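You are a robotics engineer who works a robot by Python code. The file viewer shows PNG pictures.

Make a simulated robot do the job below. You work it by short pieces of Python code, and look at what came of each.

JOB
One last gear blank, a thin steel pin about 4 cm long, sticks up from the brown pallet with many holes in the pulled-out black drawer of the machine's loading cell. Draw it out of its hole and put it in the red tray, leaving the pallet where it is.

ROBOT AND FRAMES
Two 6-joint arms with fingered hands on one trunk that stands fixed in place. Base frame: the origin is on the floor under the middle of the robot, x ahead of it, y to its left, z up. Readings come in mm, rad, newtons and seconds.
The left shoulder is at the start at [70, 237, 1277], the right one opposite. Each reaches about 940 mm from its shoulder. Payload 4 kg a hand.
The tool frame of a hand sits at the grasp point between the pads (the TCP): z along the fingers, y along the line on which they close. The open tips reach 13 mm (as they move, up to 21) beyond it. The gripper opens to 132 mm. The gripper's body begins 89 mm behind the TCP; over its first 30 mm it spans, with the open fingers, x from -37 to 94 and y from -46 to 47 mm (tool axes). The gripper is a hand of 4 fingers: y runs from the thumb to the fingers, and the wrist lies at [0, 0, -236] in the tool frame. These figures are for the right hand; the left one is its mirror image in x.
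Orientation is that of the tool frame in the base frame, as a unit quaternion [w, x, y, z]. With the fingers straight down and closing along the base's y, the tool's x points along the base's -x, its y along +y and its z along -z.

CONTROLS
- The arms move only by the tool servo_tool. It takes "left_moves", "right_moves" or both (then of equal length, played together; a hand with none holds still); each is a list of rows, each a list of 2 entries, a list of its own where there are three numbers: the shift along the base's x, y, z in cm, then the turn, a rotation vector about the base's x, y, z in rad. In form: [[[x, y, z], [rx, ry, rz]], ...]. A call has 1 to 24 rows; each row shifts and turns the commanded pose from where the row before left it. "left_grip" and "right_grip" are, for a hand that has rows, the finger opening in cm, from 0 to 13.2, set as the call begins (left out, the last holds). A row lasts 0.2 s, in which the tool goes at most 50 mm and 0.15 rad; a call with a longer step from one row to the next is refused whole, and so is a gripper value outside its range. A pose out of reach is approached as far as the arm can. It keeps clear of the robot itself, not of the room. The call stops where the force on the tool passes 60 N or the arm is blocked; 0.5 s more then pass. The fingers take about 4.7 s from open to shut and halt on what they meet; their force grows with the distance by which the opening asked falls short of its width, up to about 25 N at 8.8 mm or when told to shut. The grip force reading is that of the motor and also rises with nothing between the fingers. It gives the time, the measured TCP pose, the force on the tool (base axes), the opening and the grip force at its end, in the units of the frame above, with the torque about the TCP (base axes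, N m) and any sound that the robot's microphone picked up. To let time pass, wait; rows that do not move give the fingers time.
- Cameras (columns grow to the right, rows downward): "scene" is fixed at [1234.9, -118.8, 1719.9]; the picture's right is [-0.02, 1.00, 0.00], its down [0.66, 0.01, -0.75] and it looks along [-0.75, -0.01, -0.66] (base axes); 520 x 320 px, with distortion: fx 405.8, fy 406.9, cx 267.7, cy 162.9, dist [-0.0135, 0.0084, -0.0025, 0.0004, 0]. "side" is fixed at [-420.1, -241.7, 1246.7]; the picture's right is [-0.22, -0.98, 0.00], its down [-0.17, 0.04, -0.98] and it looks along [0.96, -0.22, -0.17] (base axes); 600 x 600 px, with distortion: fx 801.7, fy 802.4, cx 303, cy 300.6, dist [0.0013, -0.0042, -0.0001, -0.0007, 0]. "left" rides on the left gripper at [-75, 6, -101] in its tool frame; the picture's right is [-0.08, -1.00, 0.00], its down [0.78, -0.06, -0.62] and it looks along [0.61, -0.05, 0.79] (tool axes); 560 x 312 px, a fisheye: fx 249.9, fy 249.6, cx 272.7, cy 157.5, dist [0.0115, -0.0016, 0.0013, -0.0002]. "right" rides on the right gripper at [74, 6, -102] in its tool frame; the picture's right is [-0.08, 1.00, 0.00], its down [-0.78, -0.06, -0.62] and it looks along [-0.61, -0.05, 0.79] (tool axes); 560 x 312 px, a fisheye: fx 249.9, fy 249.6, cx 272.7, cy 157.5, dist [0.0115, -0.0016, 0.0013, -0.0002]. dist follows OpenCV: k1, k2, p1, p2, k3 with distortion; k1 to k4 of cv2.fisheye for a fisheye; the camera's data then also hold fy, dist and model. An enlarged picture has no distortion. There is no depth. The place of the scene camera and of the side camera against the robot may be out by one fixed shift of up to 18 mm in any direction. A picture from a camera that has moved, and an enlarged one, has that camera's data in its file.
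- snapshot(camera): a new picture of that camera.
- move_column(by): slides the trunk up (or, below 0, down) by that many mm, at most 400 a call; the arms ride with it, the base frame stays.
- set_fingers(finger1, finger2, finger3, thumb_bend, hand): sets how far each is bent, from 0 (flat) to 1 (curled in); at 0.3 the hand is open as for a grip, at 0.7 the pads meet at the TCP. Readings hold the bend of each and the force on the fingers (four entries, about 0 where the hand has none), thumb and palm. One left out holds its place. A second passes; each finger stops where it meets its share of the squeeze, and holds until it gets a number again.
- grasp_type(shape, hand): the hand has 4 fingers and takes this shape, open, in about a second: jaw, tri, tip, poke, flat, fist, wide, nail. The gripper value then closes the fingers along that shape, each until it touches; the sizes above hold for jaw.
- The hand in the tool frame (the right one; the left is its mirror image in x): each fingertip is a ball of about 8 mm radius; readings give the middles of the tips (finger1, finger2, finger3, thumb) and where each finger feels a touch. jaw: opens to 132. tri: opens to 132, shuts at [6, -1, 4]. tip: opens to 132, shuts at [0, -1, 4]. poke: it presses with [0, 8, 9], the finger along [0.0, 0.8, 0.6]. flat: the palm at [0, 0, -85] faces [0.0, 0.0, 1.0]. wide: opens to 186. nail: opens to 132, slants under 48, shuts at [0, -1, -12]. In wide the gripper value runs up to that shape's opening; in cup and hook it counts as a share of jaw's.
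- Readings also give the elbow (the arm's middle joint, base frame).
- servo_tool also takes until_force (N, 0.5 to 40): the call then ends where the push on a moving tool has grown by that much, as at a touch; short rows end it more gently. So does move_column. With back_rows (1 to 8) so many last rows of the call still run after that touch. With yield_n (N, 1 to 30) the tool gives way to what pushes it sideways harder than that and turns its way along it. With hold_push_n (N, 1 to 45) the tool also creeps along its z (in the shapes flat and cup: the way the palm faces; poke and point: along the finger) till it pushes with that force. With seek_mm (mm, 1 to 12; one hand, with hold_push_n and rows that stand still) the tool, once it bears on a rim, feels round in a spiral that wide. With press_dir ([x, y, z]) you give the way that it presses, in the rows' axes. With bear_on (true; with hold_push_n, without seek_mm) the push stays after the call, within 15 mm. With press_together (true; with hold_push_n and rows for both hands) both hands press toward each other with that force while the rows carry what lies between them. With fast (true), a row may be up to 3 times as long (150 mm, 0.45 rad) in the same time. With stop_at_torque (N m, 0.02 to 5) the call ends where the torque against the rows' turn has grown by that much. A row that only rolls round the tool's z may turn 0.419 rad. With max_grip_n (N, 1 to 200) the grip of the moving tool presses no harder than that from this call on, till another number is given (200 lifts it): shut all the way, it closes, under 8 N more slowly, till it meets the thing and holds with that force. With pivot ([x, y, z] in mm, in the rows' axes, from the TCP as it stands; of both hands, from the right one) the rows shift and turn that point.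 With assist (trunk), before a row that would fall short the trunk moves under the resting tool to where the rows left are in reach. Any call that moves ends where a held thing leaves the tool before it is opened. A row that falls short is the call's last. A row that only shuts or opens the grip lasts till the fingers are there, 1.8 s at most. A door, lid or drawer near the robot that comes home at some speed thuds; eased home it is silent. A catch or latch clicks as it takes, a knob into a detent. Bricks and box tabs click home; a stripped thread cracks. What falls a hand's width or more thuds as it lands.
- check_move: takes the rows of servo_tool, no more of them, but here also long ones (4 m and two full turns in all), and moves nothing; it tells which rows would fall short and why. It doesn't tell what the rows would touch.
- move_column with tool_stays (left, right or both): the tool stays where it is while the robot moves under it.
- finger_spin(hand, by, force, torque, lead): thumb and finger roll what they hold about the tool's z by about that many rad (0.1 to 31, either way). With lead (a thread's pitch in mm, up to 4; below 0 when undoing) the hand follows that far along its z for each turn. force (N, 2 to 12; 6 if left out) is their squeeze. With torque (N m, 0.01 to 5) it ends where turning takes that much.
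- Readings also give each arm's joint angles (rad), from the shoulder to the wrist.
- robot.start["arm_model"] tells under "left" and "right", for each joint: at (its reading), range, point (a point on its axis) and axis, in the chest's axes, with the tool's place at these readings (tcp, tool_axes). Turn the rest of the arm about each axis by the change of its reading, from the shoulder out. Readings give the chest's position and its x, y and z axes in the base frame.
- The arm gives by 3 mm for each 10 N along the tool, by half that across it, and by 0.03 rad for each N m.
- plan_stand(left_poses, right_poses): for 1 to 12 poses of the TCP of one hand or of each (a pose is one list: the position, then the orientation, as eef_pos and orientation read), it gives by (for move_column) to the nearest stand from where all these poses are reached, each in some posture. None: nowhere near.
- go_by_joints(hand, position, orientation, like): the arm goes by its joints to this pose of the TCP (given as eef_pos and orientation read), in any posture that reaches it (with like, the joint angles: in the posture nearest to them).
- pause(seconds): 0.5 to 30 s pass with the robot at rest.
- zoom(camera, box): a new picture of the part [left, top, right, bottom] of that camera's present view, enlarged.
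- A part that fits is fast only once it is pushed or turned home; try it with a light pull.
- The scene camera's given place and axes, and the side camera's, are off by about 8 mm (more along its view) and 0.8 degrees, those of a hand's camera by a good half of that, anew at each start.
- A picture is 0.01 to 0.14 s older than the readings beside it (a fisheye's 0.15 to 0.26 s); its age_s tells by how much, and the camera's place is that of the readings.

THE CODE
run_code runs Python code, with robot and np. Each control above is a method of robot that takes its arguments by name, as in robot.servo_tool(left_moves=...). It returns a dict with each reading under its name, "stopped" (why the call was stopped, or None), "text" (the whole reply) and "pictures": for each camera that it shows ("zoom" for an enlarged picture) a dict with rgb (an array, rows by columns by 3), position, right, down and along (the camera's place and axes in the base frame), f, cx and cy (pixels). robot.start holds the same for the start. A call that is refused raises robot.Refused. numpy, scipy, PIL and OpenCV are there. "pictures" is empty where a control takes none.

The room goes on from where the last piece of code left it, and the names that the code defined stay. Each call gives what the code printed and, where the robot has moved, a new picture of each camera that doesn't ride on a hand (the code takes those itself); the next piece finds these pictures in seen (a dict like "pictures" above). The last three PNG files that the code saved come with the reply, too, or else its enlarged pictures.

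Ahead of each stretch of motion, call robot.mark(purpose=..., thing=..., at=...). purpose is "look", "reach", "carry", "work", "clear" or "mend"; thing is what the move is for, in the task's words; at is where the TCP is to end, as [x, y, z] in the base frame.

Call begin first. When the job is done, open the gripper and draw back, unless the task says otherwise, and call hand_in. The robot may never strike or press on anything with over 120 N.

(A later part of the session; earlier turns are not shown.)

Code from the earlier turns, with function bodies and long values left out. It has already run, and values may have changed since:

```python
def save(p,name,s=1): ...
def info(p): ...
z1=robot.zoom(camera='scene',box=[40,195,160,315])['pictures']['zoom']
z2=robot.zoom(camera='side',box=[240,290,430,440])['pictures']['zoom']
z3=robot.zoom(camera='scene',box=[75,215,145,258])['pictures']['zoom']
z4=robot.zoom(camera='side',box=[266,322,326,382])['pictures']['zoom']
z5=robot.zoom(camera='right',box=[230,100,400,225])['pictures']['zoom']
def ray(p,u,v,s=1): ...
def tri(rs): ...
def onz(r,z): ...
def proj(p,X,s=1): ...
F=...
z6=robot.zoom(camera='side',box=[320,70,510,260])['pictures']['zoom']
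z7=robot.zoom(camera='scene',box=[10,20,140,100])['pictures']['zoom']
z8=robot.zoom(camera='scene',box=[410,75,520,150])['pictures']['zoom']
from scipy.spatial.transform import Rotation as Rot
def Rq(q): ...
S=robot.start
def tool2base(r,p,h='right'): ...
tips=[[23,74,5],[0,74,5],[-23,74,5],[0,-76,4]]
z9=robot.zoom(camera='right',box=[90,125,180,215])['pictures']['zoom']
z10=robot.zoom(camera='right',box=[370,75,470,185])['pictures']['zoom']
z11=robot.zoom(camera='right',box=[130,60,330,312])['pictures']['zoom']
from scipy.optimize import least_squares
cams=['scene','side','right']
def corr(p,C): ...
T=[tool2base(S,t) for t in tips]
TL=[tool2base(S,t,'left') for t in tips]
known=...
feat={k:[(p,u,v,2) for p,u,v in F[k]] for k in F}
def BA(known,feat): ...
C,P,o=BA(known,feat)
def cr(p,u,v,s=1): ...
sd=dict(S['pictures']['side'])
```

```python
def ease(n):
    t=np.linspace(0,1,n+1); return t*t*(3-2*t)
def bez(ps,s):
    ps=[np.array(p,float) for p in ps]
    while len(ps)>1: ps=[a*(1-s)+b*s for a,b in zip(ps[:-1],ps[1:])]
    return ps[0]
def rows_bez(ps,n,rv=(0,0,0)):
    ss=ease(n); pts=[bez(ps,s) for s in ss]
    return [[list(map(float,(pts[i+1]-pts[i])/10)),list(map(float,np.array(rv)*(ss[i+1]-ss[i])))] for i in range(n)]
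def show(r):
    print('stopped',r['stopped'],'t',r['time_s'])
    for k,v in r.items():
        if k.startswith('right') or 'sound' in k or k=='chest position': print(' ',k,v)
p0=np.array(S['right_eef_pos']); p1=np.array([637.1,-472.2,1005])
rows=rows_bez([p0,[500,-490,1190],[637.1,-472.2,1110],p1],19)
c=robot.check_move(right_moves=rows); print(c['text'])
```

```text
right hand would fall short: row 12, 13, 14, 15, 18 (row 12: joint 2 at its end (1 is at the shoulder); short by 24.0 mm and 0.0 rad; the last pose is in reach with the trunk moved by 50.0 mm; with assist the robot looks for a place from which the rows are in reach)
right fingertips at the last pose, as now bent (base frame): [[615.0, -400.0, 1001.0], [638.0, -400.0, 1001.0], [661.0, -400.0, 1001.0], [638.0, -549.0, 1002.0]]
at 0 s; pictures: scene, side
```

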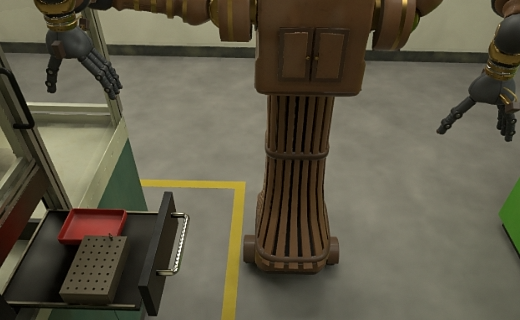

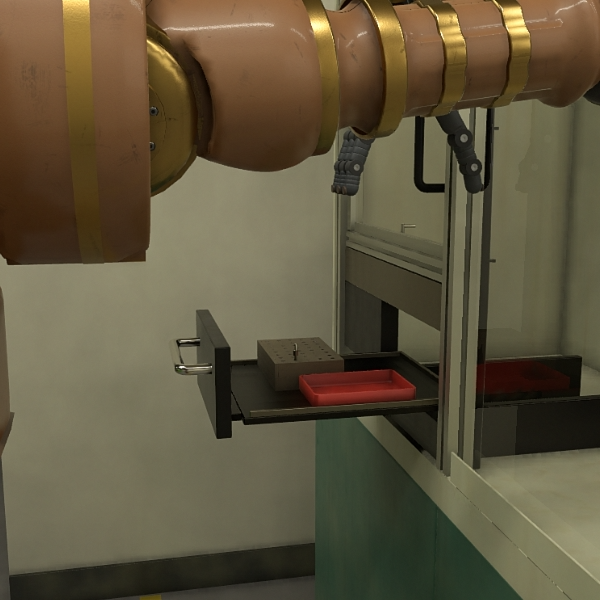

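```python
M=S['arm_model']['right']
q0=np.array(M['at']);PT=np.array(M['point']);AX=np.array(M['axis']);RG=np.array(M['range'])
def fk(q,chest):
    R=np.eye(3);t=np.zeros(3);pts=[]
    for i in range(7):
        pts.append(R@PT[i]+t+chest)
        Ri=Rot.from_rotvec(AX[i]*(q[i]-q0[i])).as_matrix()
        t=t+R@(PT[i]-Ri@PT[i]);R=R@Ri
    return R@np.array(M['tcp'])+t+chest,R@np.array(M['tool_axes']).T,np.array(pts)
idx=[0,1,3,4,5,6]
def ik(p,Rt,chest,qi):
    def f(x):
        q=np.zeros(7);q[idx]=x
        a,b,_=fk(q,chest)
        return np.r_[a-p,300*Rot.from_matrix(b@Rt.T).as_rotvec()]
    o=least_squares(f,np.clip(np.array(qi)[idx],RG[idx,0]+1e-4,RG[idx,1]-1e-4),bounds=(RG[idx,0],RG[idx,1]))
    q=np.zeros(7);q[idx]=o.x
    return q,np.linalg.norm(o.fun)
ch=np.array(S['chest position']);R0=np.diag([-1.,1,-1])
rng=np.random.default_rng(0)
def allik(p,Rt,chest,n=25):
    out=[]
    for _ in range(n):
        q,e=ik(p,Rt,chest,rng.uniform(RG[:,0],RG[:,1]))
        if e<0.5 and not any(np.abs(q-w).max()<0.02 for w in out): out.append(q)
    return out
for dz in (-100,0,50,100,180):
    for nm,p in (('pin',[637,-472,971]),('tray',[578,-525,951])):
        for q in allik(np.array(p),R0,ch+[0,0,dz]):
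            print(dz,nm,q.round(2),'elbow',fk(q,ch+[0,0,dz])[2][3].round())
```

```text
-100 tray [-0.76  2.46  0.    1.36 -0.58  0.98  1.41] elbow [ 287. -461. 1357.]
-100 tray [-0.76  2.46  0.    1.36  2.56 -0.98 -1.73] elbow [ 287. -461. 1357.]
0 tray [ 0.64  0.66  0.    1.33 -2.57  2.01  1.41] elbow [ 264. -456. 1067.]
0 tray [ 0.64  0.66  0.    1.33  0.57 -2.01 -1.73] elbow [ 264. -456. 1067.]
0 tray [-0.98  2.48  0.    1.33  2.65 -0.79 -1.78] elbow [ 324. -456. 1408.]
0 tray [-0.98  2.48  0.    1.33 -0.5   0.79  1.36] elbow [ 324. -456. 1408.]
50 pin [ 0.76  0.46  0.    1.13  0.35 -1.93 -1.77] elbow [ 315. -395. 1116.]
50 pin [ 0.76  0.46  0.    1.13 -2.79  1.93  1.37] elbow [ 315. -395. 1116.]
50 tray [ 0.58  0.63  0.    1.28 -2.59  1.9   1.39] elbow [ 255. -449. 1101.]
50 tray [-1.11  2.51  0.    1.28  2.73 -0.72 -1.84] elbow [ 344. -449. 1426.]
50 tray [ 0.58  0.63  0.    1.28  0.55 -1.9  -1.75] elbow [ 255. -449. 1101.]
100 pin [ 0.72  0.44  0.    1.06 -2.81  1.81  1.35] elbow [ 308. -389. 1154.]
100 pin [ 0.72  0.44  0.    1.06  0.34 -1.81 -1.79] elbow [ 308. -389. 1154.]
100 tray [ 0.54  0.6   0.    1.2   0.52 -1.79 -1.78] elbow [ 249. -439. 1138.]
100 tray [ 0.54  0.6   0.    1.2  -2.62  1.79  1.36] elbow [ 250. -439. 1138.]
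180 pin [ 0.7   0.4   0.    0.87  0.3  -1.61 -1.83] elbow [ 308. -377. 1225.]
180 pin [ 0.7   0.4   0.    0.86 -2.84  1.61  1.32] elbow [ 308. -376. 1225.]
180 tray [ 0.52  0.53  0.    1.01  0.46 -1.6  -1.84] elbow [ 252. -420. 1205.]
180 tray [ 0.52  0.53  0.    1.01 -2.68  1.6   1.3 ] elbow [ 252. -419. 1205.]
at 0 s; pictures: none, as the robot has not moved
```

```python
def Rg(yaw,tilt): return (Rot.from_euler('z',yaw,degrees=True)*Rot.from_euler('y',-tilt,degrees=True)).as_matrix()@R0
PIN=np.array([637.1,-472.2,967.3])
qs=np.array(S['right_joint angles'])
def segdist(a,b,c,d):
    A=a+np.linspace(0,1,60)[:,None]*(b-a);B=c+np.linspace(0,1,120)[:,None]*(d-c)
    return np.linalg.norm(A[:,None]-B[None],axis=2).min()
H=(np.array([535,-614,1200.]),np.array([535,-614,1450.]));PO=(np.array([490,-640,830.]),np.array([490,-640,1800.]))
def sim(ps,Ra,Rb,n,q,pr=True):
    rv=Rot.from_matrix(Rb@Ra.T).as_rotvec()
    for s in ease(n)[1:]:
        p=bez(ps,s);R=Rot.from_rotvec(rv*s).as_matrix()@Ra
        q,e=ik(p,R,ch,q);pts=fk(q,ch)[2]
        cam=p+R@[80,6,-105]
        if pr: print(p.round(),q.round(2),round(e,1),'elb',pts[3].round(),'arm-handle %.0f arm-post %.0f cam-post %.0f cam-handle %.0f'%(segdist(pts[3],pts[5],*H),segdist(pts[3],pts[5],*PO),segdist(cam,cam,*PO),segdist(cam,cam,*H)))
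    return q
for yaw in (0,30,45,55):
    for tilt in (20,24,28):
        R=Rg(yaw,tilt)
        print(yaw,tilt,[ (lambda a:(a[0][1].round(2),round(a[1],1)))(ik(PIN+[0,0,dz]-R@[0,0,4.5],R,ch,[-1,2.4,0,1.4,-.5,.8,1.4])) for dz in (0,40,100)])
RG_=Rg(45,26)
p1=PIN+[0,0,36]-RG_@[0,0,4.5]
path=[p0,[470,-510,1150],p1+[-20,-10,70],p1]
q=sim(path,R0,RG_,19,qs)
rows=rows_bez(path,19,Rot.from_matrix(RG_@R0.T).as_rotvec())
print(robot.check_move(right_moves=rows)['text'])
```

```text
0 20 [(np.float64(2.51), np.float64(0.0)), (np.float64(2.49), np.float64(0.0)), (np.float64(2.49), np.float64(0.0))]
0 24 [(np.float64(2.47), np.float64(0.0)), (np.float64(2.45), np.float64(0.0)), (np.float64(2.45), np.float64(0.0))]
0 28 [(np.float64(2.43), np.float64(0.0)), (np.float64(2.41), np.float64(0.0)), (np.float64(2.4), np.float64(0.0))]
30 20 [(np.float64(2.47), np.float64(0.0)), (np.float64(2.45), np.float64(0.0)), (np.float64(2.45), np.float64(0.0))]
30 24 [(np.float64(2.42), np.float64(0.0)), (np.float64(2.41), np.float64(0.0)), (np.float64(2.4), np.float64(0.0))]
30 28 [(np.float64(2.38), np.float64(0.0)), (np.float64(2.36), np.float64(0.0)), (np.float64(2.35), np.float64(0.0))]
45 20 [(np.float64(2.48), np.float64(0.0)), (np.float64(2.46), np.float64(0.0)), (np.float64(2.46), np.float64(0.0))]
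45 24 [(np.float64(2.44), np.float64(0.0)), (np.float64(2.42), np.float64(0.0)), (np.float64(2.42), np.float64(0.0))]
45 28 [(np.float64(2.4), np.float64(0.0)), (np.float64(2.38), np.float64(0.0)), (np.float64(2.37), np.float64(0.0))]
55 20 [(np.float64(2.49), np.float64(0.0)), (np.float64(2.48), np.float64(0.0)), (np.float64(2.48), np.float64(0.0))]
55 24 [(np.float64(2.46), np.float64(0.0)), (np.float64(2.44), np.float64(0.0)), (np.float64(2.44), np.float64(0.0))]
55 28 [(np.float64(2.43), np.float64(0.0)), (np.float64(2.41), np.float64(0.0)), (np.float64(2.4), np.float64(0.0))]
[ 402. -549. 1210.] [ 0.42  1.63  0.    1.8  -1.41  1.97  1.81] 0.0 elb [  90. -595. 1309.] arm-handle 148 arm-post 127 cam-post 194 cam-handle 225
[ 407. -546. 1206.] [ 0.39  1.66  0.    1.8  -1.39  1.91  1.79] 0.0 elb [  88. -594. 1318.] arm-handle 147 arm-post 126 cam-post 191 cam-handle 221
[ 415. -542. 1199.] [ 0.33  1.71  0.    1.8  -1.36  1.83  1.76] 0.0 elb [  85. -592. 1333.] arm-handle 144 arm-post 125 cam-post 186 cam-handle 215
[ 427. -537. 1190.] [ 0.25  1.77  0.    1.8  -1.31  1.72  1.71] 0.0 elb [  84. -588. 1352.] arm-handle 139 arm-post 123 cam-post 179 cam-handle 207
[ 442. -531. 1179.] [ 0.15  1.84  0.    1.79 -1.26  1.59  1.66] 0.0 elb [  87. -583. 1374.] arm-handle 133 arm-post 120 cam-post 169 cam-handle 196
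[ 460. -524. 1166.] [ 0.05  1.91  0.    1.78 -1.19  1.44  1.58] 0.0 elb [  96. -574. 1398.] arm-handle 125 arm-post 117 cam-post 158 cam-handle 182
[ 480. -517. 1152.] [-0.06  1.99  0.    1.76 -1.12  1.3   1.5 ] 0.0 elb [ 111. -564. 1421.] arm-handle 116 arm-post 114 cam-post 144 cam-handle 165
[ 502. -510. 1137.] [-0.18  2.07  0.    1.73 -1.03  1.16  1.39] 0.0 elb [ 132. -551. 1440.] arm-handle 107 arm-post 111 cam-post 131 cam-handle 148
[ 525. -504. 1121.] [-0.29  2.14  0.    1.69 -0.92  1.03  1.27] 0.0 elb [ 156. -538. 1454.] arm-handle 98 arm-post 110 cam-post 119 cam-handle 129
[ 548. -498. 1104.] [-0.39  2.21  0.    1.64 -0.8   0.93  1.13] 0.0 elb [ 182. -525. 1462.] arm-handle 91 arm-post 110 cam-post 109 cam-handle 113
[ 569. -492. 1088.] [-0.49  2.26  0.    1.59 -0.67  0.84  0.98] 0.0 elb [ 207. -513. 1463.] arm-handle 85 arm-post 110 cam-post 102 cam-handle 102
[ 588. -487. 1072.] [-0.58  2.31  0.    1.54 -0.53  0.78  0.82] 0.0 elb [ 230. -502. 1461.] arm-handle 81 arm-post 111 cam-post 99 cam-handle 99
[ 603. -483. 1057.] [-0.66  2.34  0.    1.49 -0.4   0.74  0.67] 0.0 elb [ 249. -494. 1455.] arm-handle 79 arm-post 111 cam-post 99 cam-handle 104
[ 615. -480. 1043.] [-0.73  2.37  0.    1.45 -0.28  0.71  0.52] 0.0 elb [ 265. -487. 1447.] arm-handle 78 arm-post 111 cam-post 100 cam-handle 112
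[ 624. -478. 1031.] [-0.78  2.39  0.    1.42 -0.18  0.7   0.4 ] 0.0 elb [ 277. -483. 1440.] arm-handle 76 arm-post 111 cam-post 102 cam-handle 123
[ 630. -476. 1021.] [-0.82  2.4   0.    1.39 -0.1   0.69  0.3 ] 0.0 elb [ 285. -480. 1433.] arm-handle 75 arm-post 110 cam-post 103 cam-handle 133
[ 633. -475. 1014.] [-0.85  2.4   0.    1.37 -0.04  0.69  0.22] 0.0 elb [ 291. -479. 1427.] arm-handle 73 arm-post 109 cam-post 104 cam-handle 140
[ 635. -474. 1009.] [-0.87  2.4   0.    1.36 -0.01  0.69  0.17] 0.0 elb [ 294. -478. 1424.] arm-handle 72 arm-post 109 cam-post 105 cam-handle 146
[ 636. -474. 1007.] [-0.88  2.4   0.    1.36  0.    0.69  0.16] 0.0 elb [ 295. -478. 1423.] arm-handle 72 arm-post 108 cam-post 105 cam-handle 147
every row is in reach
right fingertips at the last pose, as now bent (base frame): [[571.0, -436.0, 993.0], [586.0, -421.0, 1003.0], [600.0, -406.0, 1013.0], [691.0, -527.0, 1004.0]]
at 0 s; pictures: scene, side
```

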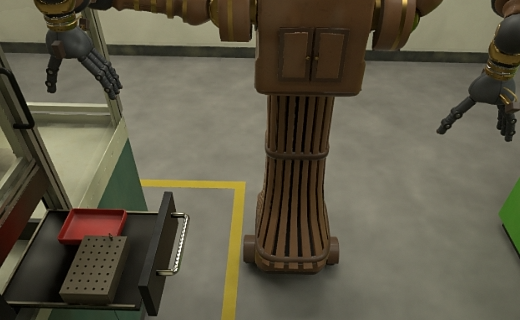

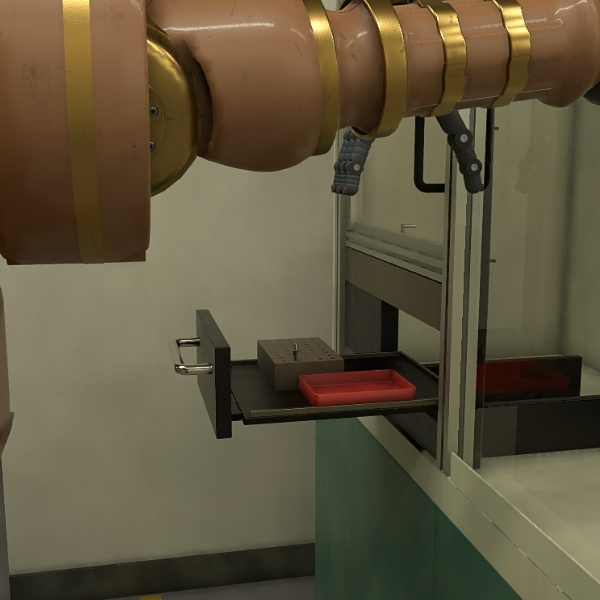

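```python
robot.mark(purpose='reach',thing='gear blank (steel pin)',at=[636,-473,971.5])
r=robot.grasp_type(shape='tip',hand='right');show(r)
ft=np.array(r['right_fingertips'])
for yaw in (0,20,30,40,45,50):
    R=Rg(yaw,20);t=PIN-R@[0,0,4.5]
    q,e=ik(t,R,ch,[-1,2.4,0,1.4,-.5,.8,1.4]);pts=fk(q,ch)[2]
    print(yaw,(t+R@ft[0]).round(),(t+R@ft[2]).round(),q[1].round(2),segdist(pts[3],pts[5],*H).round())
```

```text
stopped None t 0.9
  right_eef_pos [400.5, -549.8, 1211.7]
  right_orientation [0.0, -0.001, 1.0, 0.0]
  right_wrist_force [0.2, 0.7, 0.4]
  right_moment [-0.01, 0.02, 0.0]
  right_grip_width 132.1
  right_finger_force 0.2
  right_shape tip
  right_bend [0.04, 0.3, 0.04, 0.25]
  right_finger forces [0.0, 0.0, 0.1, 0.0, 0.0, 0.1]
  right_fingertips [[22.3, 100.2, -9.4], [-0.6, 73.2, 4.8], [-23.5, 99.3, -10.1], [-0.2, -75.9, 4.4]]
  right_joint angles [0.389, 1.676, 0.0, 1.785, -1.382, 1.929, 1.799]
  right_elbow [84.4, -589.8, 1319.5]
  chest position [1.1, -0.3, 1276.3]
0 [ 611. -372.  973.] [ 654. -373.  989.] 2.51 143.0
20 [ 579. -387.  973.] [ 619. -373.  989.] 2.47 116.0
30 [ 565. -398.  973.] [ 602. -378.  989.] 2.47 105.0
40 [ 553. -412.  973.] [ 586. -385.  989.] 2.47 96.0
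45 [ 548. -420.  973.] [ 579. -390.  989.] 2.48 92.0
50 [ 544. -427.  973.] [ 572. -395.  989.] 2.48 90.0
at 1 s; pictures: scene, side
```

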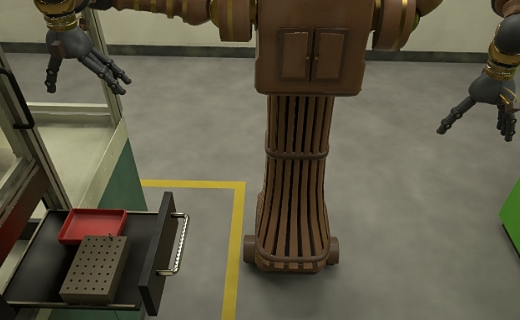

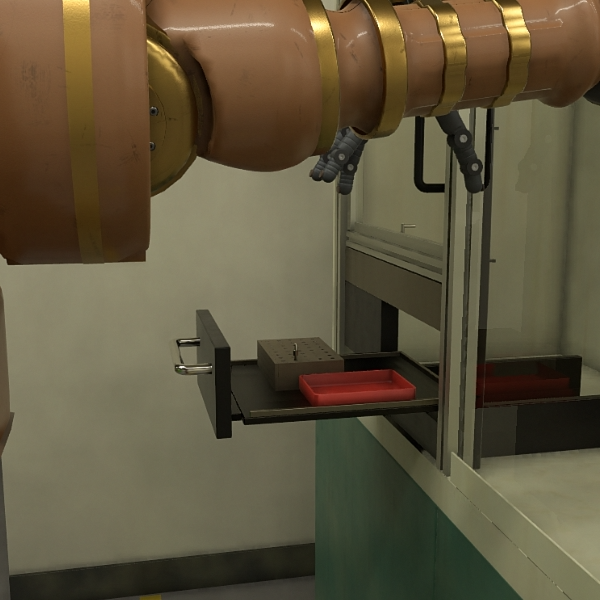

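```python
fr=tri([cr(sd,216,347),cr(z5,912,151,2)]);print('front near top inner',fr)
RG_=Rg(45,20)
p1=PIN+[0,0,40]-RG_@[0,0,6]
path=[p0,[470,-510,1150],p1+[-15,-8,70],p1]
rows=rows_bez(path,19,Rot.from_matrix(RG_@R0.T).as_rotvec())
c=robot.check_move(right_moves=rows);print(c['text'])
assert 'every row is in reach' in c['text'] and fr[0][1]>-370
robot.mark(purpose='reach',thing='gear blank (steel pin)',at=[float(v) for v in p1])
r=robot.servo_tool(right_moves=rows,right_grip=2.0);show(r);print(p1)
r1=r
a1=robot.zoom(camera='side',box=[245,285,345,385])['pictures']['zoom'];a1['cam']='side'
a2=robot.zoom(camera='right',box=[215,90,335,210])['pictures']['zoom'];a2['cam']='right'
a3=robot.zoom(camera='scene',box=[65,200,150,252])['pictures']['zoom'];a3['cam']='scene'
for a,n in ((a1,'a1'),(a2,'a2'),(a3,'a3')):
    save(a,n+'.png',2);q=corr(a,C)
    print(n,{k:proj(q,P[k],2).round() for k in ('hole','top','h5','h3','corner')},[proj(q,tool2base(r,r['right_fingertips'][i]),2).round() for i in (1,3)])
```

```text
front near top inner (array([ 489.2, -374.6,  999.3]), [34.8, 34.8])
every row is in reach
right fingertips at the last pose, as now bent (base frame): [[548.0, -422.0, 1015.0], [585.0, -421.0, 1009.0], [579.0, -391.0, 1031.0], [691.0, -528.0, 1010.0]]
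Traceback (most recent call last):
  File "code11", line 8, in <module>
    assert 'every row is in reach' in c['text'] and fr[0][1]>-370
           ^^^^^^^^^^^^^^^^^^^^^^^^^^^^^^^^^^^^^^^^^^^^^^^^^^^^^^
AssertionError
at 1 s; pictures: scene, side
```

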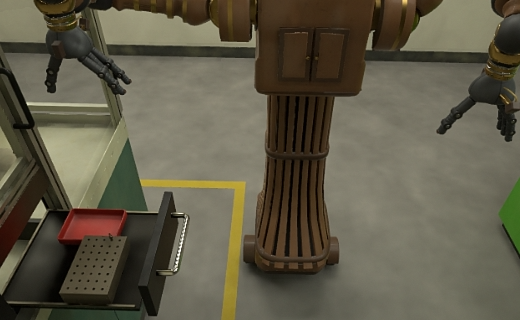

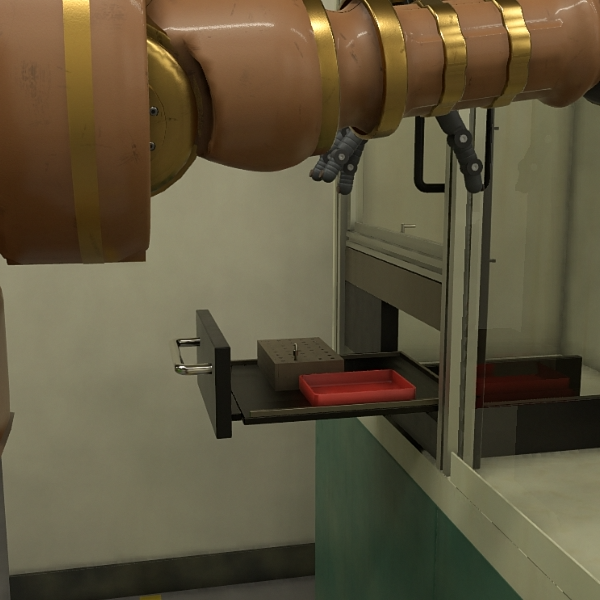

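```python
fr=tri([cr(sd,231,437),cr(z5,912,151,2)]);print('front near bottom inner',fr, 'top',onz(cr(sd,230,347),1005.8))
assert fr[0][1]>-370 and max(fr[1])<3
robot.mark(purpose='reach',thing='gear blank (steel pin)',at=[float(v) for v in p1])
r=robot.servo_tool(right_moves=rows,right_grip=2.0);show(r);print(p1)
r1=r
a1=robot.zoom(camera='side',box=[245,285,345,385])['pictures']['zoom'];a1['cam']='side'
a2=robot.zoom(camera='right',box=[215,70,335,190])['pictures']['zoom'];a2['cam']='right'
a3=robot.zoom(camera='scene',box=[65,200,150,252])['pictures']['zoom'];a3['cam']='scene'
for a,n in ((a1,'a1'),(a2,'a2'),(a3,'a3')):
    save(a,n+'.png',2);q=corr(a,C)
    print(n,{k:proj(q,P[k],2).round() for k in ('hole','top','h5','h3','corner')},[proj(q,tool2base(r,r['right_fingertips'][i]),2).round() for i in (1,3)])
```

```text
front near bottom inner (array([ 527.3, -365.1,  889.8]), [0.4, 0.4]) top [ 532.2 -366.1 1005.8]
stopped None t 5.2
  right_eef_pos [637.4, -474.9, 1013.7]
  right_orientation [0.159, -0.375, 0.911, 0.063]
  right_wrist_force [0.0, 1.3, -0.2]
  right_moment [0.01, 0.02, -0.02]
  right_grip_width 21.2
  right_finger_force 0.0
  right_shape tip
  right_bend [0.0, 0.64, 0.0, 0.63]
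  right_finger forces [0.0, 0.0, 0.0, 0.0, 0.1, 0.0]
  right_fingertips [[23.1, 102.8, -11.3], [0.4, 17.3, 4.8], [-22.9, 102.7, -12.4], [-0.8, -20.3, 2.6]]
  right_joint angles [-0.881, 2.468, 0.0, 1.326, -0.106, 0.737, 0.297]
  right_elbow [308.3, -460.4, 1430.3]
  right joints allow a turn about the tool's z of [2.618, -3.142]
  chest position [1.1, -0.3, 1276.3]
[ 635.64893142 -473.65106858 1012.93815572]
a1 {'hole': array([606., 901.]), 'top': array([605., 704.]), 'h5': array([456., 909.]), 'h3': array([755., 893.]), 'corner': array([359., 943.])} [array([536., 487.]), array([708., 409.])]
a2 {'hole': array([532., 177.]), 'top': array([543., 420.]), 'h5': array([710., 292.]), 'h3': array([332.,  46.]), 'corner': array([944., 284.])} [array([810., 759.]), array([184., 841.])]
a3 {'hole': array([574., 491.]), 'top': array([544., 410.]), 'h5': array([669., 493.]), 'h3': array([479., 488.]), 'corner': array([759., 446.])} [array([581., 264.]), array([385., 365.])]
at 5 s; pictures: scene, side, a1.png, a2.png, a3.png
```

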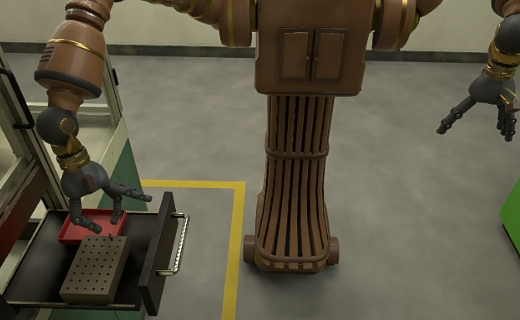

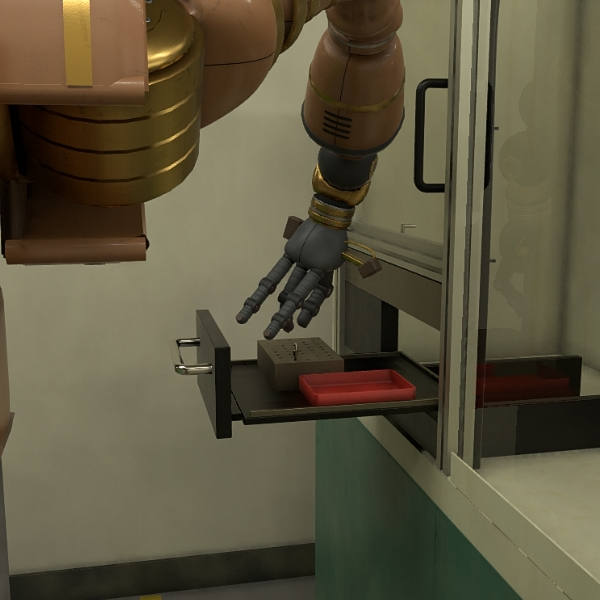

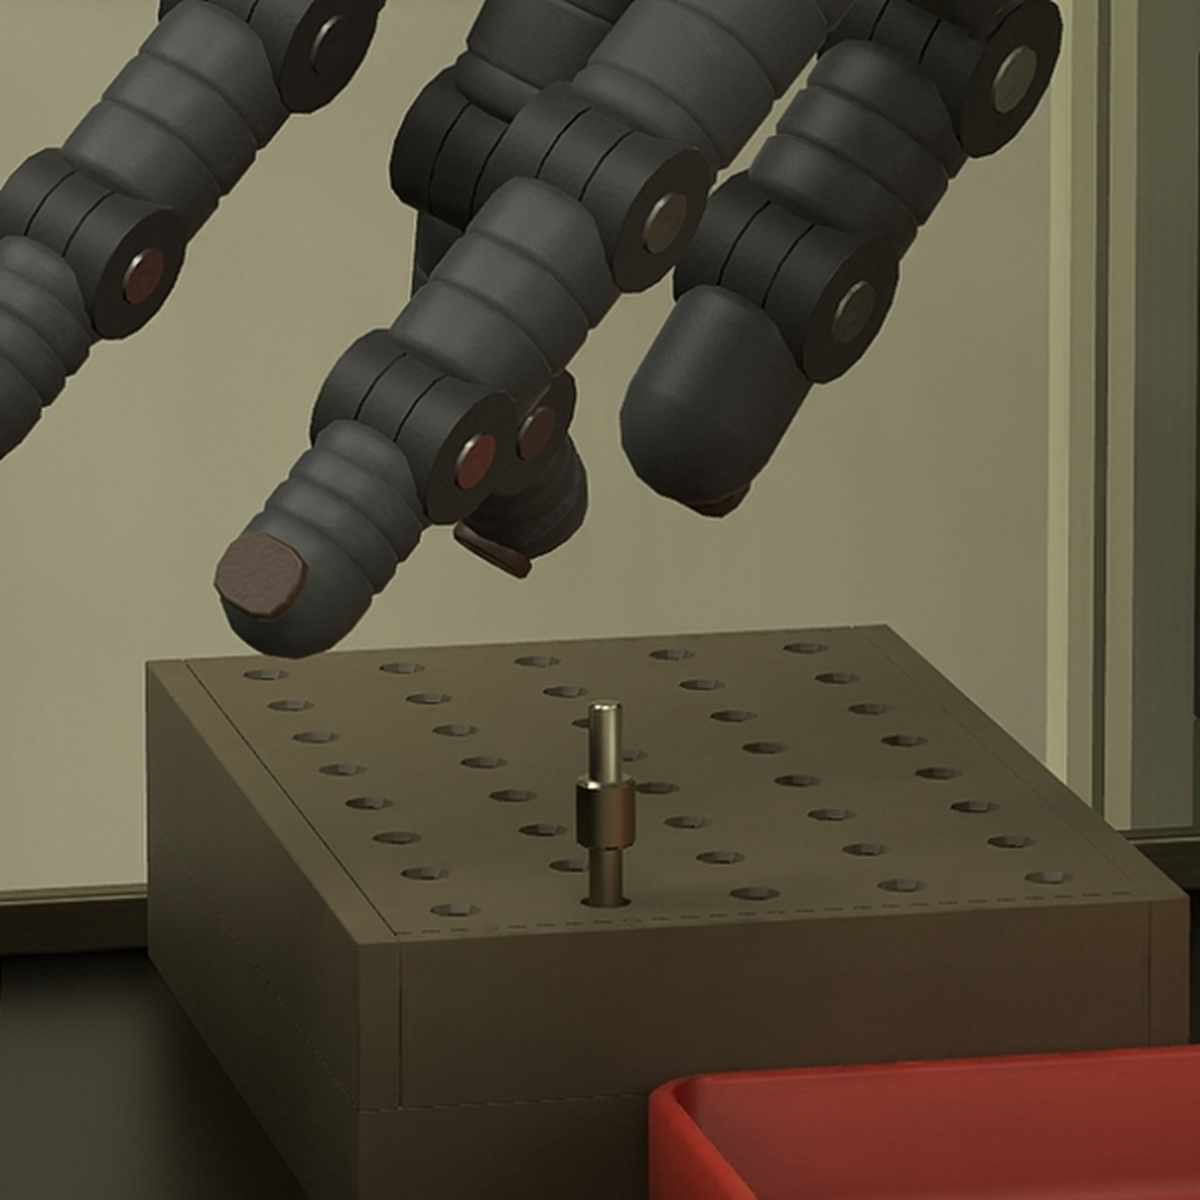

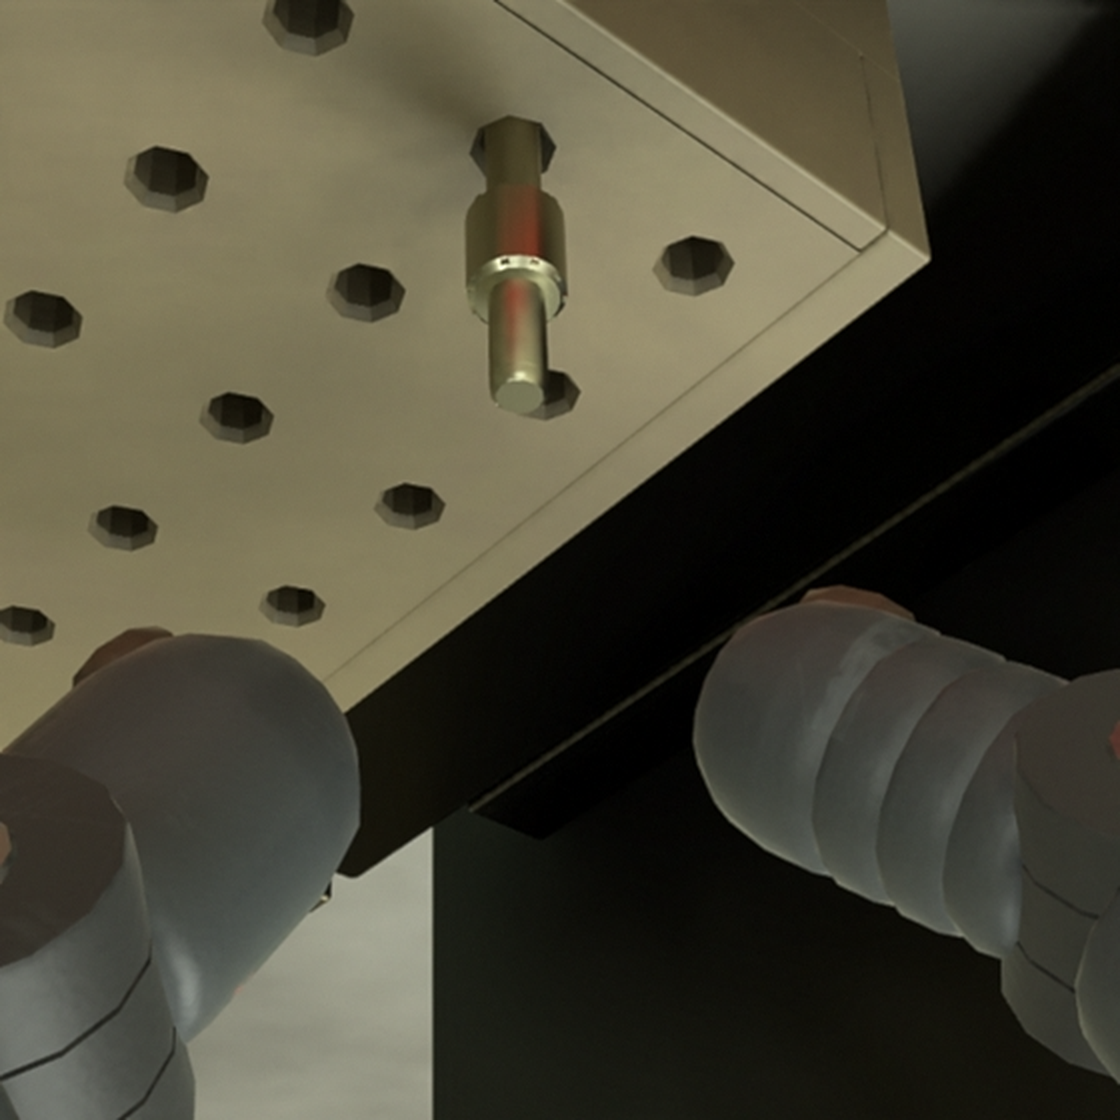

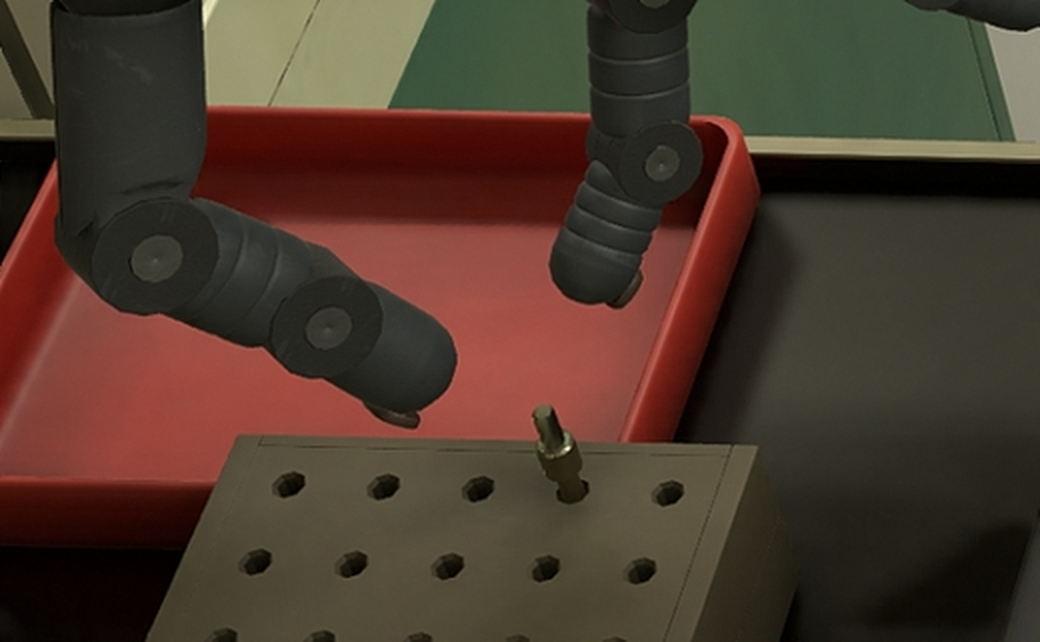

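```python
feat2={k:list(v) for k,v in feat.items()}
for k,uv in dict(hole=(513,149),top=(519,396),h5=(693,265),h3=(308,19),corner=(929,259)).items(): feat2[k].append((a2,*uv,2))
feat2['thumb']=[(a1,698,428,2),(a2,210,784,2),(a3,404,361,2)]
feat2['fing']=[(a1,525,497,2),(a2,820,730,2),(a3,595,260,2)]
feat2['collar_top']=[(a1,605,782,2),(a2,517,293,2),(z4,589,562,2)]
C2,P2,o=BA(known,feat2)
Rn=Rq(r1['right_orientation']);tcp=np.array(r1['right_eef_pos'])
for k in ('thumb','fing'): print(k,'tool',(Rn.T@(P2[k]-tcp)).round(1))
d=P2['fing']-P2['thumb'];d/=np.linalg.norm(d)
mid=((P2['fing']-8*d)+(P2['thumb']+9.6*d))/2
print('mid',mid.round(1),'tool',(Rn.T@(mid-tcp)).round(1),'d',d.round(3))
print('shift',(P2['collar_top']+[0,0,-2.5]-mid).round(1))
```

```text
cost 39.967661785875904 n 71
scene [  0.   -6.4  20.8  -4.9  13.5 -10.7]
side [  0.7   7.6 -16.1  -7.9   2.7  -2.2]
right [  4.5  -3.8  -1.6   3.4 -11.9   4.2]
hole [ 636.8 -473.8  955.2] [0.7 0.6 0.8]
top [ 636.7 -473.7  979.2] [0.7 0.6 0.7]
h5 [ 636.9 -455.8  955.2] [0.7 0.6 0.8]
h3 [ 636.8 -491.8  955.3] [0.7 0.6 0.8]
corner [ 625.1 -442.   955. ] [0.6 0.6 0.8]
pf+ [ 774.8 -442.2  954.2] [1.  0.9 1. ]
pf- [ 774.3 -541.8  954.2] [1.1 0.9 1. ]
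pn- [ 625.3 -541.3  955.3] [0.8 0.6 0.9]
thumb [ 649.8 -487.7 1009. ] [0.8 0.7 0.7]
fing [ 624.3 -461.4 1007.5] [0.7 0.7 0.7]
collar_top [ 636.8 -473.7  969.8] [0.8 0.6 0.8]
thumb tool [  1.8 -17.8   4.5]
fing tool [ 1.8 18.8  5.9]
mid [ 636.5 -473.9 1008.2] tool [1.8 1.3 5.2] d [-0.695  0.718 -0.041]
shift [  0.3   0.2 -40.9]
at 5 s; pictures: none, as the robot has not moved
```

```python
tgt=tcp+[0.3,0.2,-40.7]
robot.mark(purpose='reach',thing='gear blank (steel pin)',at=[float(v) for v in tgt])
r=robot.servo_tool(right_moves=rows_bez([tcp,tgt],8),right_grip=1.4,until_force=4);show(r);print(tgt)
r2=r
def look(tag,b1=[260,305,335,380],b2=[230,95,320,185],b3=[75,210,145,253]):
    out=[]
    for cam,b,n in (('side',b1,'1'),('right',b2,'2'),('scene',b3,'3')):
        a=robot.zoom(camera=cam,box=b)['pictures']['zoom'];a['cam']=cam;save(a,tag+n+'.png',2);out.append(a)
    return out
b=look('b')
```

```text
stopped None t 7.4
  right_eef_pos [636.1, -474.7, 973.1]
  right_orientation [0.159, -0.374, 0.912, 0.063]
  right_wrist_force [-0.2, -0.1, -0.2]
  right_moment [-0.03, -0.01, -0.01]
  right_grip_width 14.3
  right_finger_force 0.0
  right_shape tip
  right_bend [0.01, 0.66, 0.01, 0.66]
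  right_finger forces [0.0, 0.1, 0.0, 0.0, 0.1, 0.0]
  right_fingertips [[23.1, 102.8, -11.3], [0.3, 14.4, 5.3], [-22.9, 102.7, -12.4], [0.7, -16.9, 3.8]]
  right_joint angles [-0.97, 2.475, 0.0, 1.314, -0.03, 0.675, 0.223]
  right_elbow [322.2, -454.9, 1406.4]
  right joints allow a turn about the tool's z of [2.793, -3.142]
  chest position [1.3, -0.3, 1276.3]
[ 637.7 -474.7  973. ]
at 7 s; pictures: scene, side, b1.png, b2.png, b3.png
```

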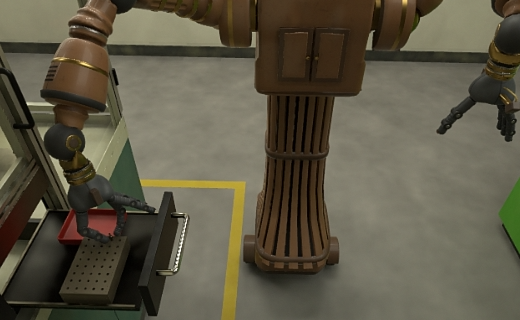

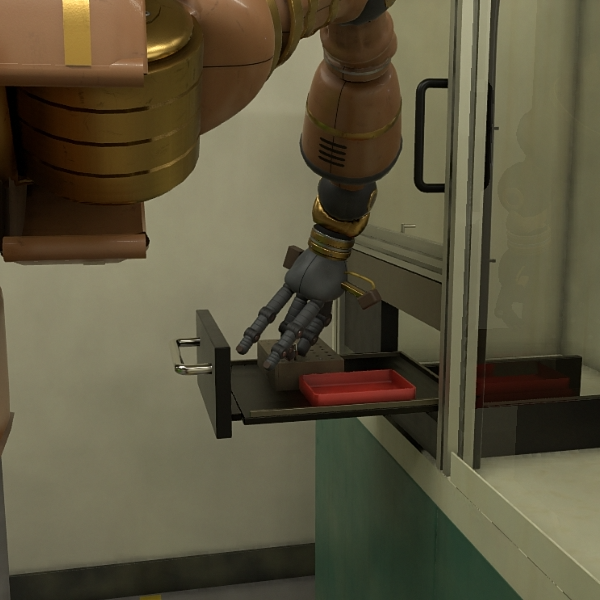

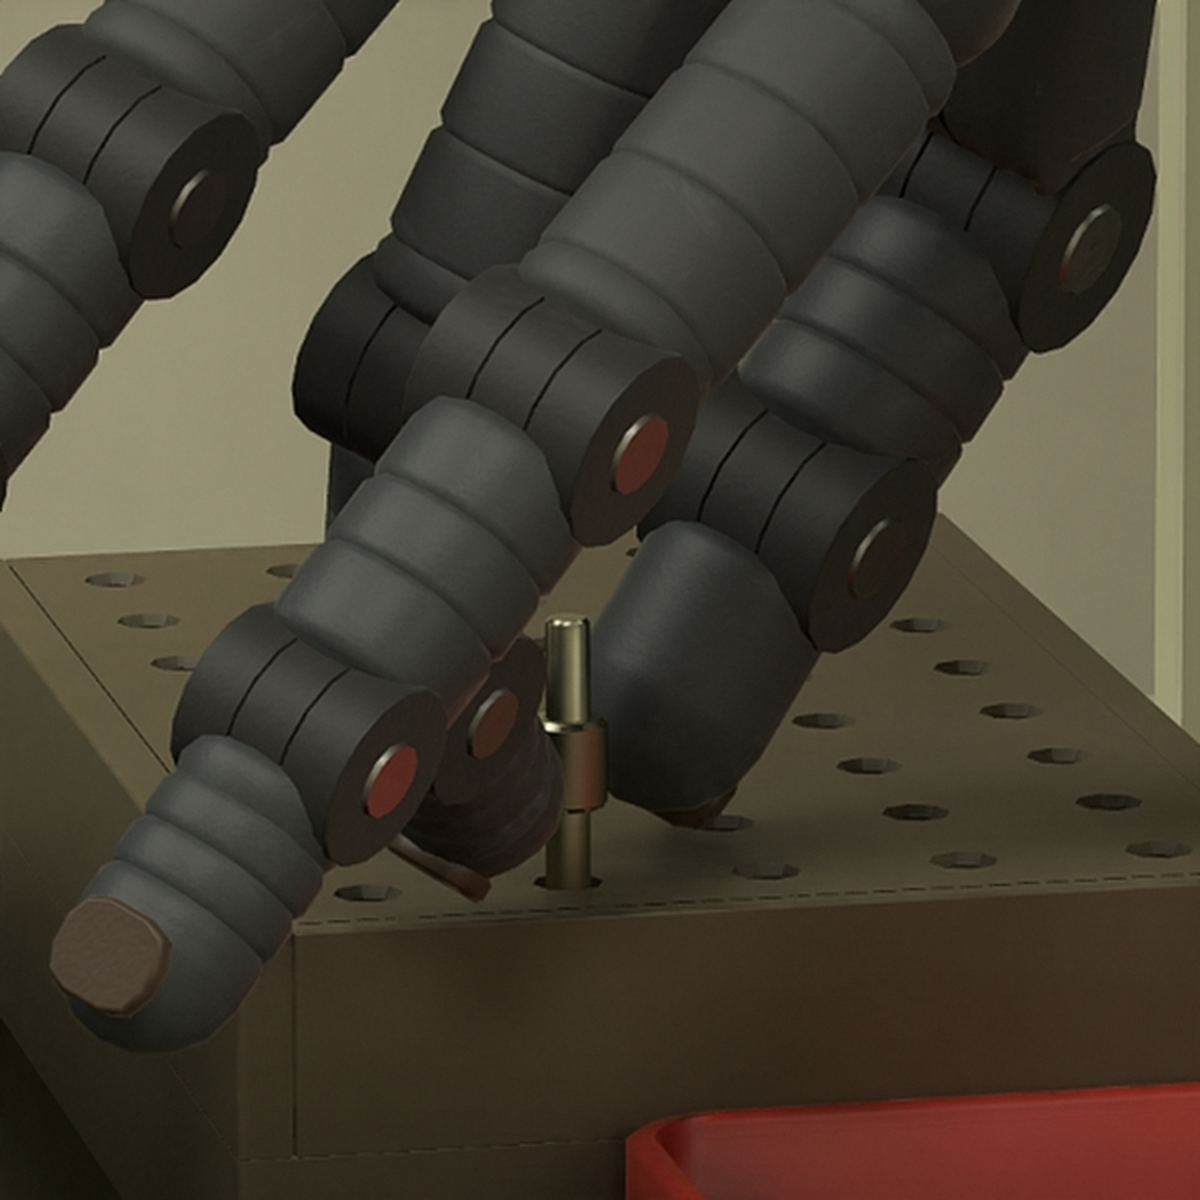

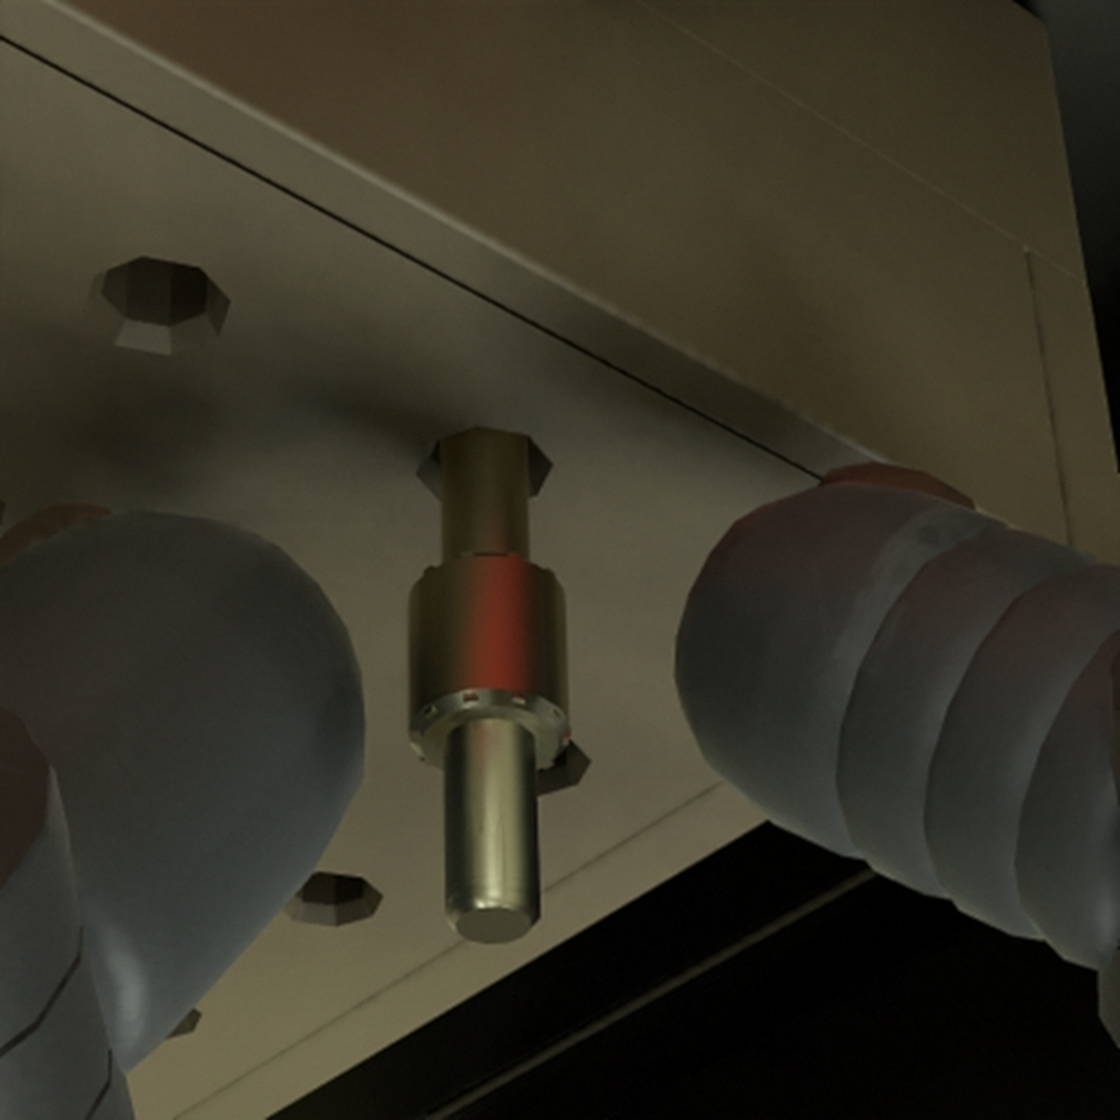

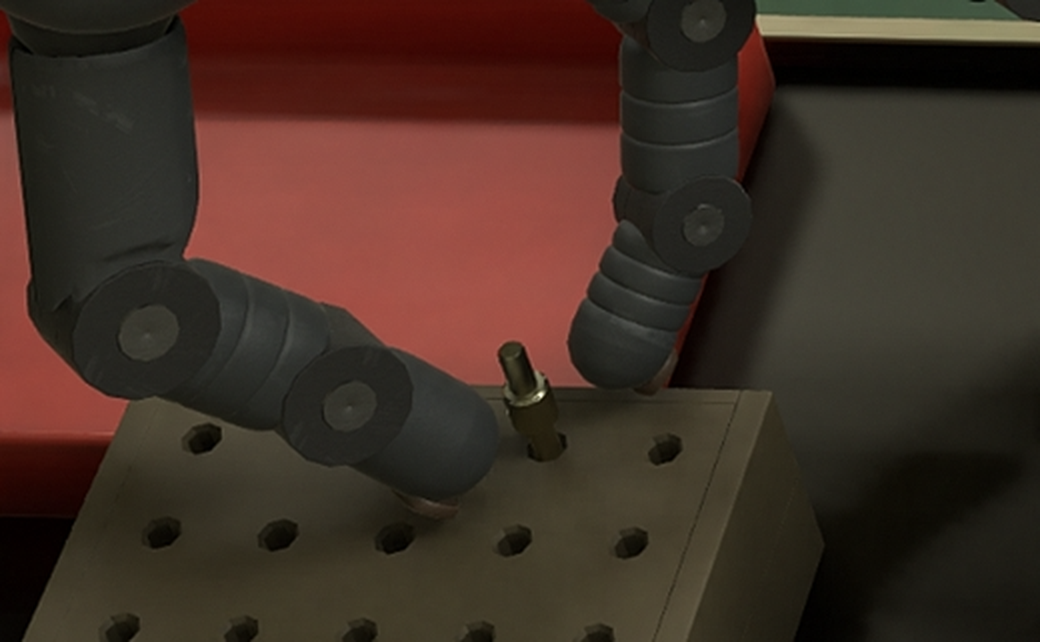

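```python
robot.mark(purpose='reach',thing='gear blank (steel pin)',at=[637.3,-475.5,973.0])
Z=[[0,0,0],[0,0,0]]
r=robot.servo_tool(right_moves=[[[0.12,-0.08,0],[0,0,0]],Z,Z,Z],right_grip=0,max_grip_n=7);show(r)
r3=r
b=look('b')
```

```text
stopped None t 8.6
  right_eef_pos [637.7, -476.0, 973.0]
  right_orientation [0.159, -0.374, 0.912, 0.063]
  right_wrist_force [0.8, 1.1, 0.5]
  right_mean force [0.26, 0.15, 0.37]
  right_moment [-0.03, 0.0, 0.02]
  right_grip_width 4.3
  right_finger_force 2.8
  right_shape tip
  right_bend [0.08, 0.69, 0.08, 0.69]
  right_finger forces [0.0, 6.2, 0.0, 0.1, 6.2, 0.0]
  right_fingertips [[23.7, 95.7, -7.3], [-0.4, 10.3, 4.7], [-23.0, 96.3, -7.1], [0.2, -9.8, 2.5]]
  right_touch [None, [-0.5, 4.1, 4.8], None, [-1.3, -2.3, 3.8]]
  right_joint angles [-0.976, 2.477, 0.0, 1.306, -0.023, 0.679, 0.22]
  right_elbow [321.9, -457.6, 1410.8]
  right joints allow a turn about the tool's z of [2.793, -3.142]
  chest position [1.3, -0.3, 1276.3]
at 9 s; pictures: scene, side, b1.png, b2.png, b3.png
```

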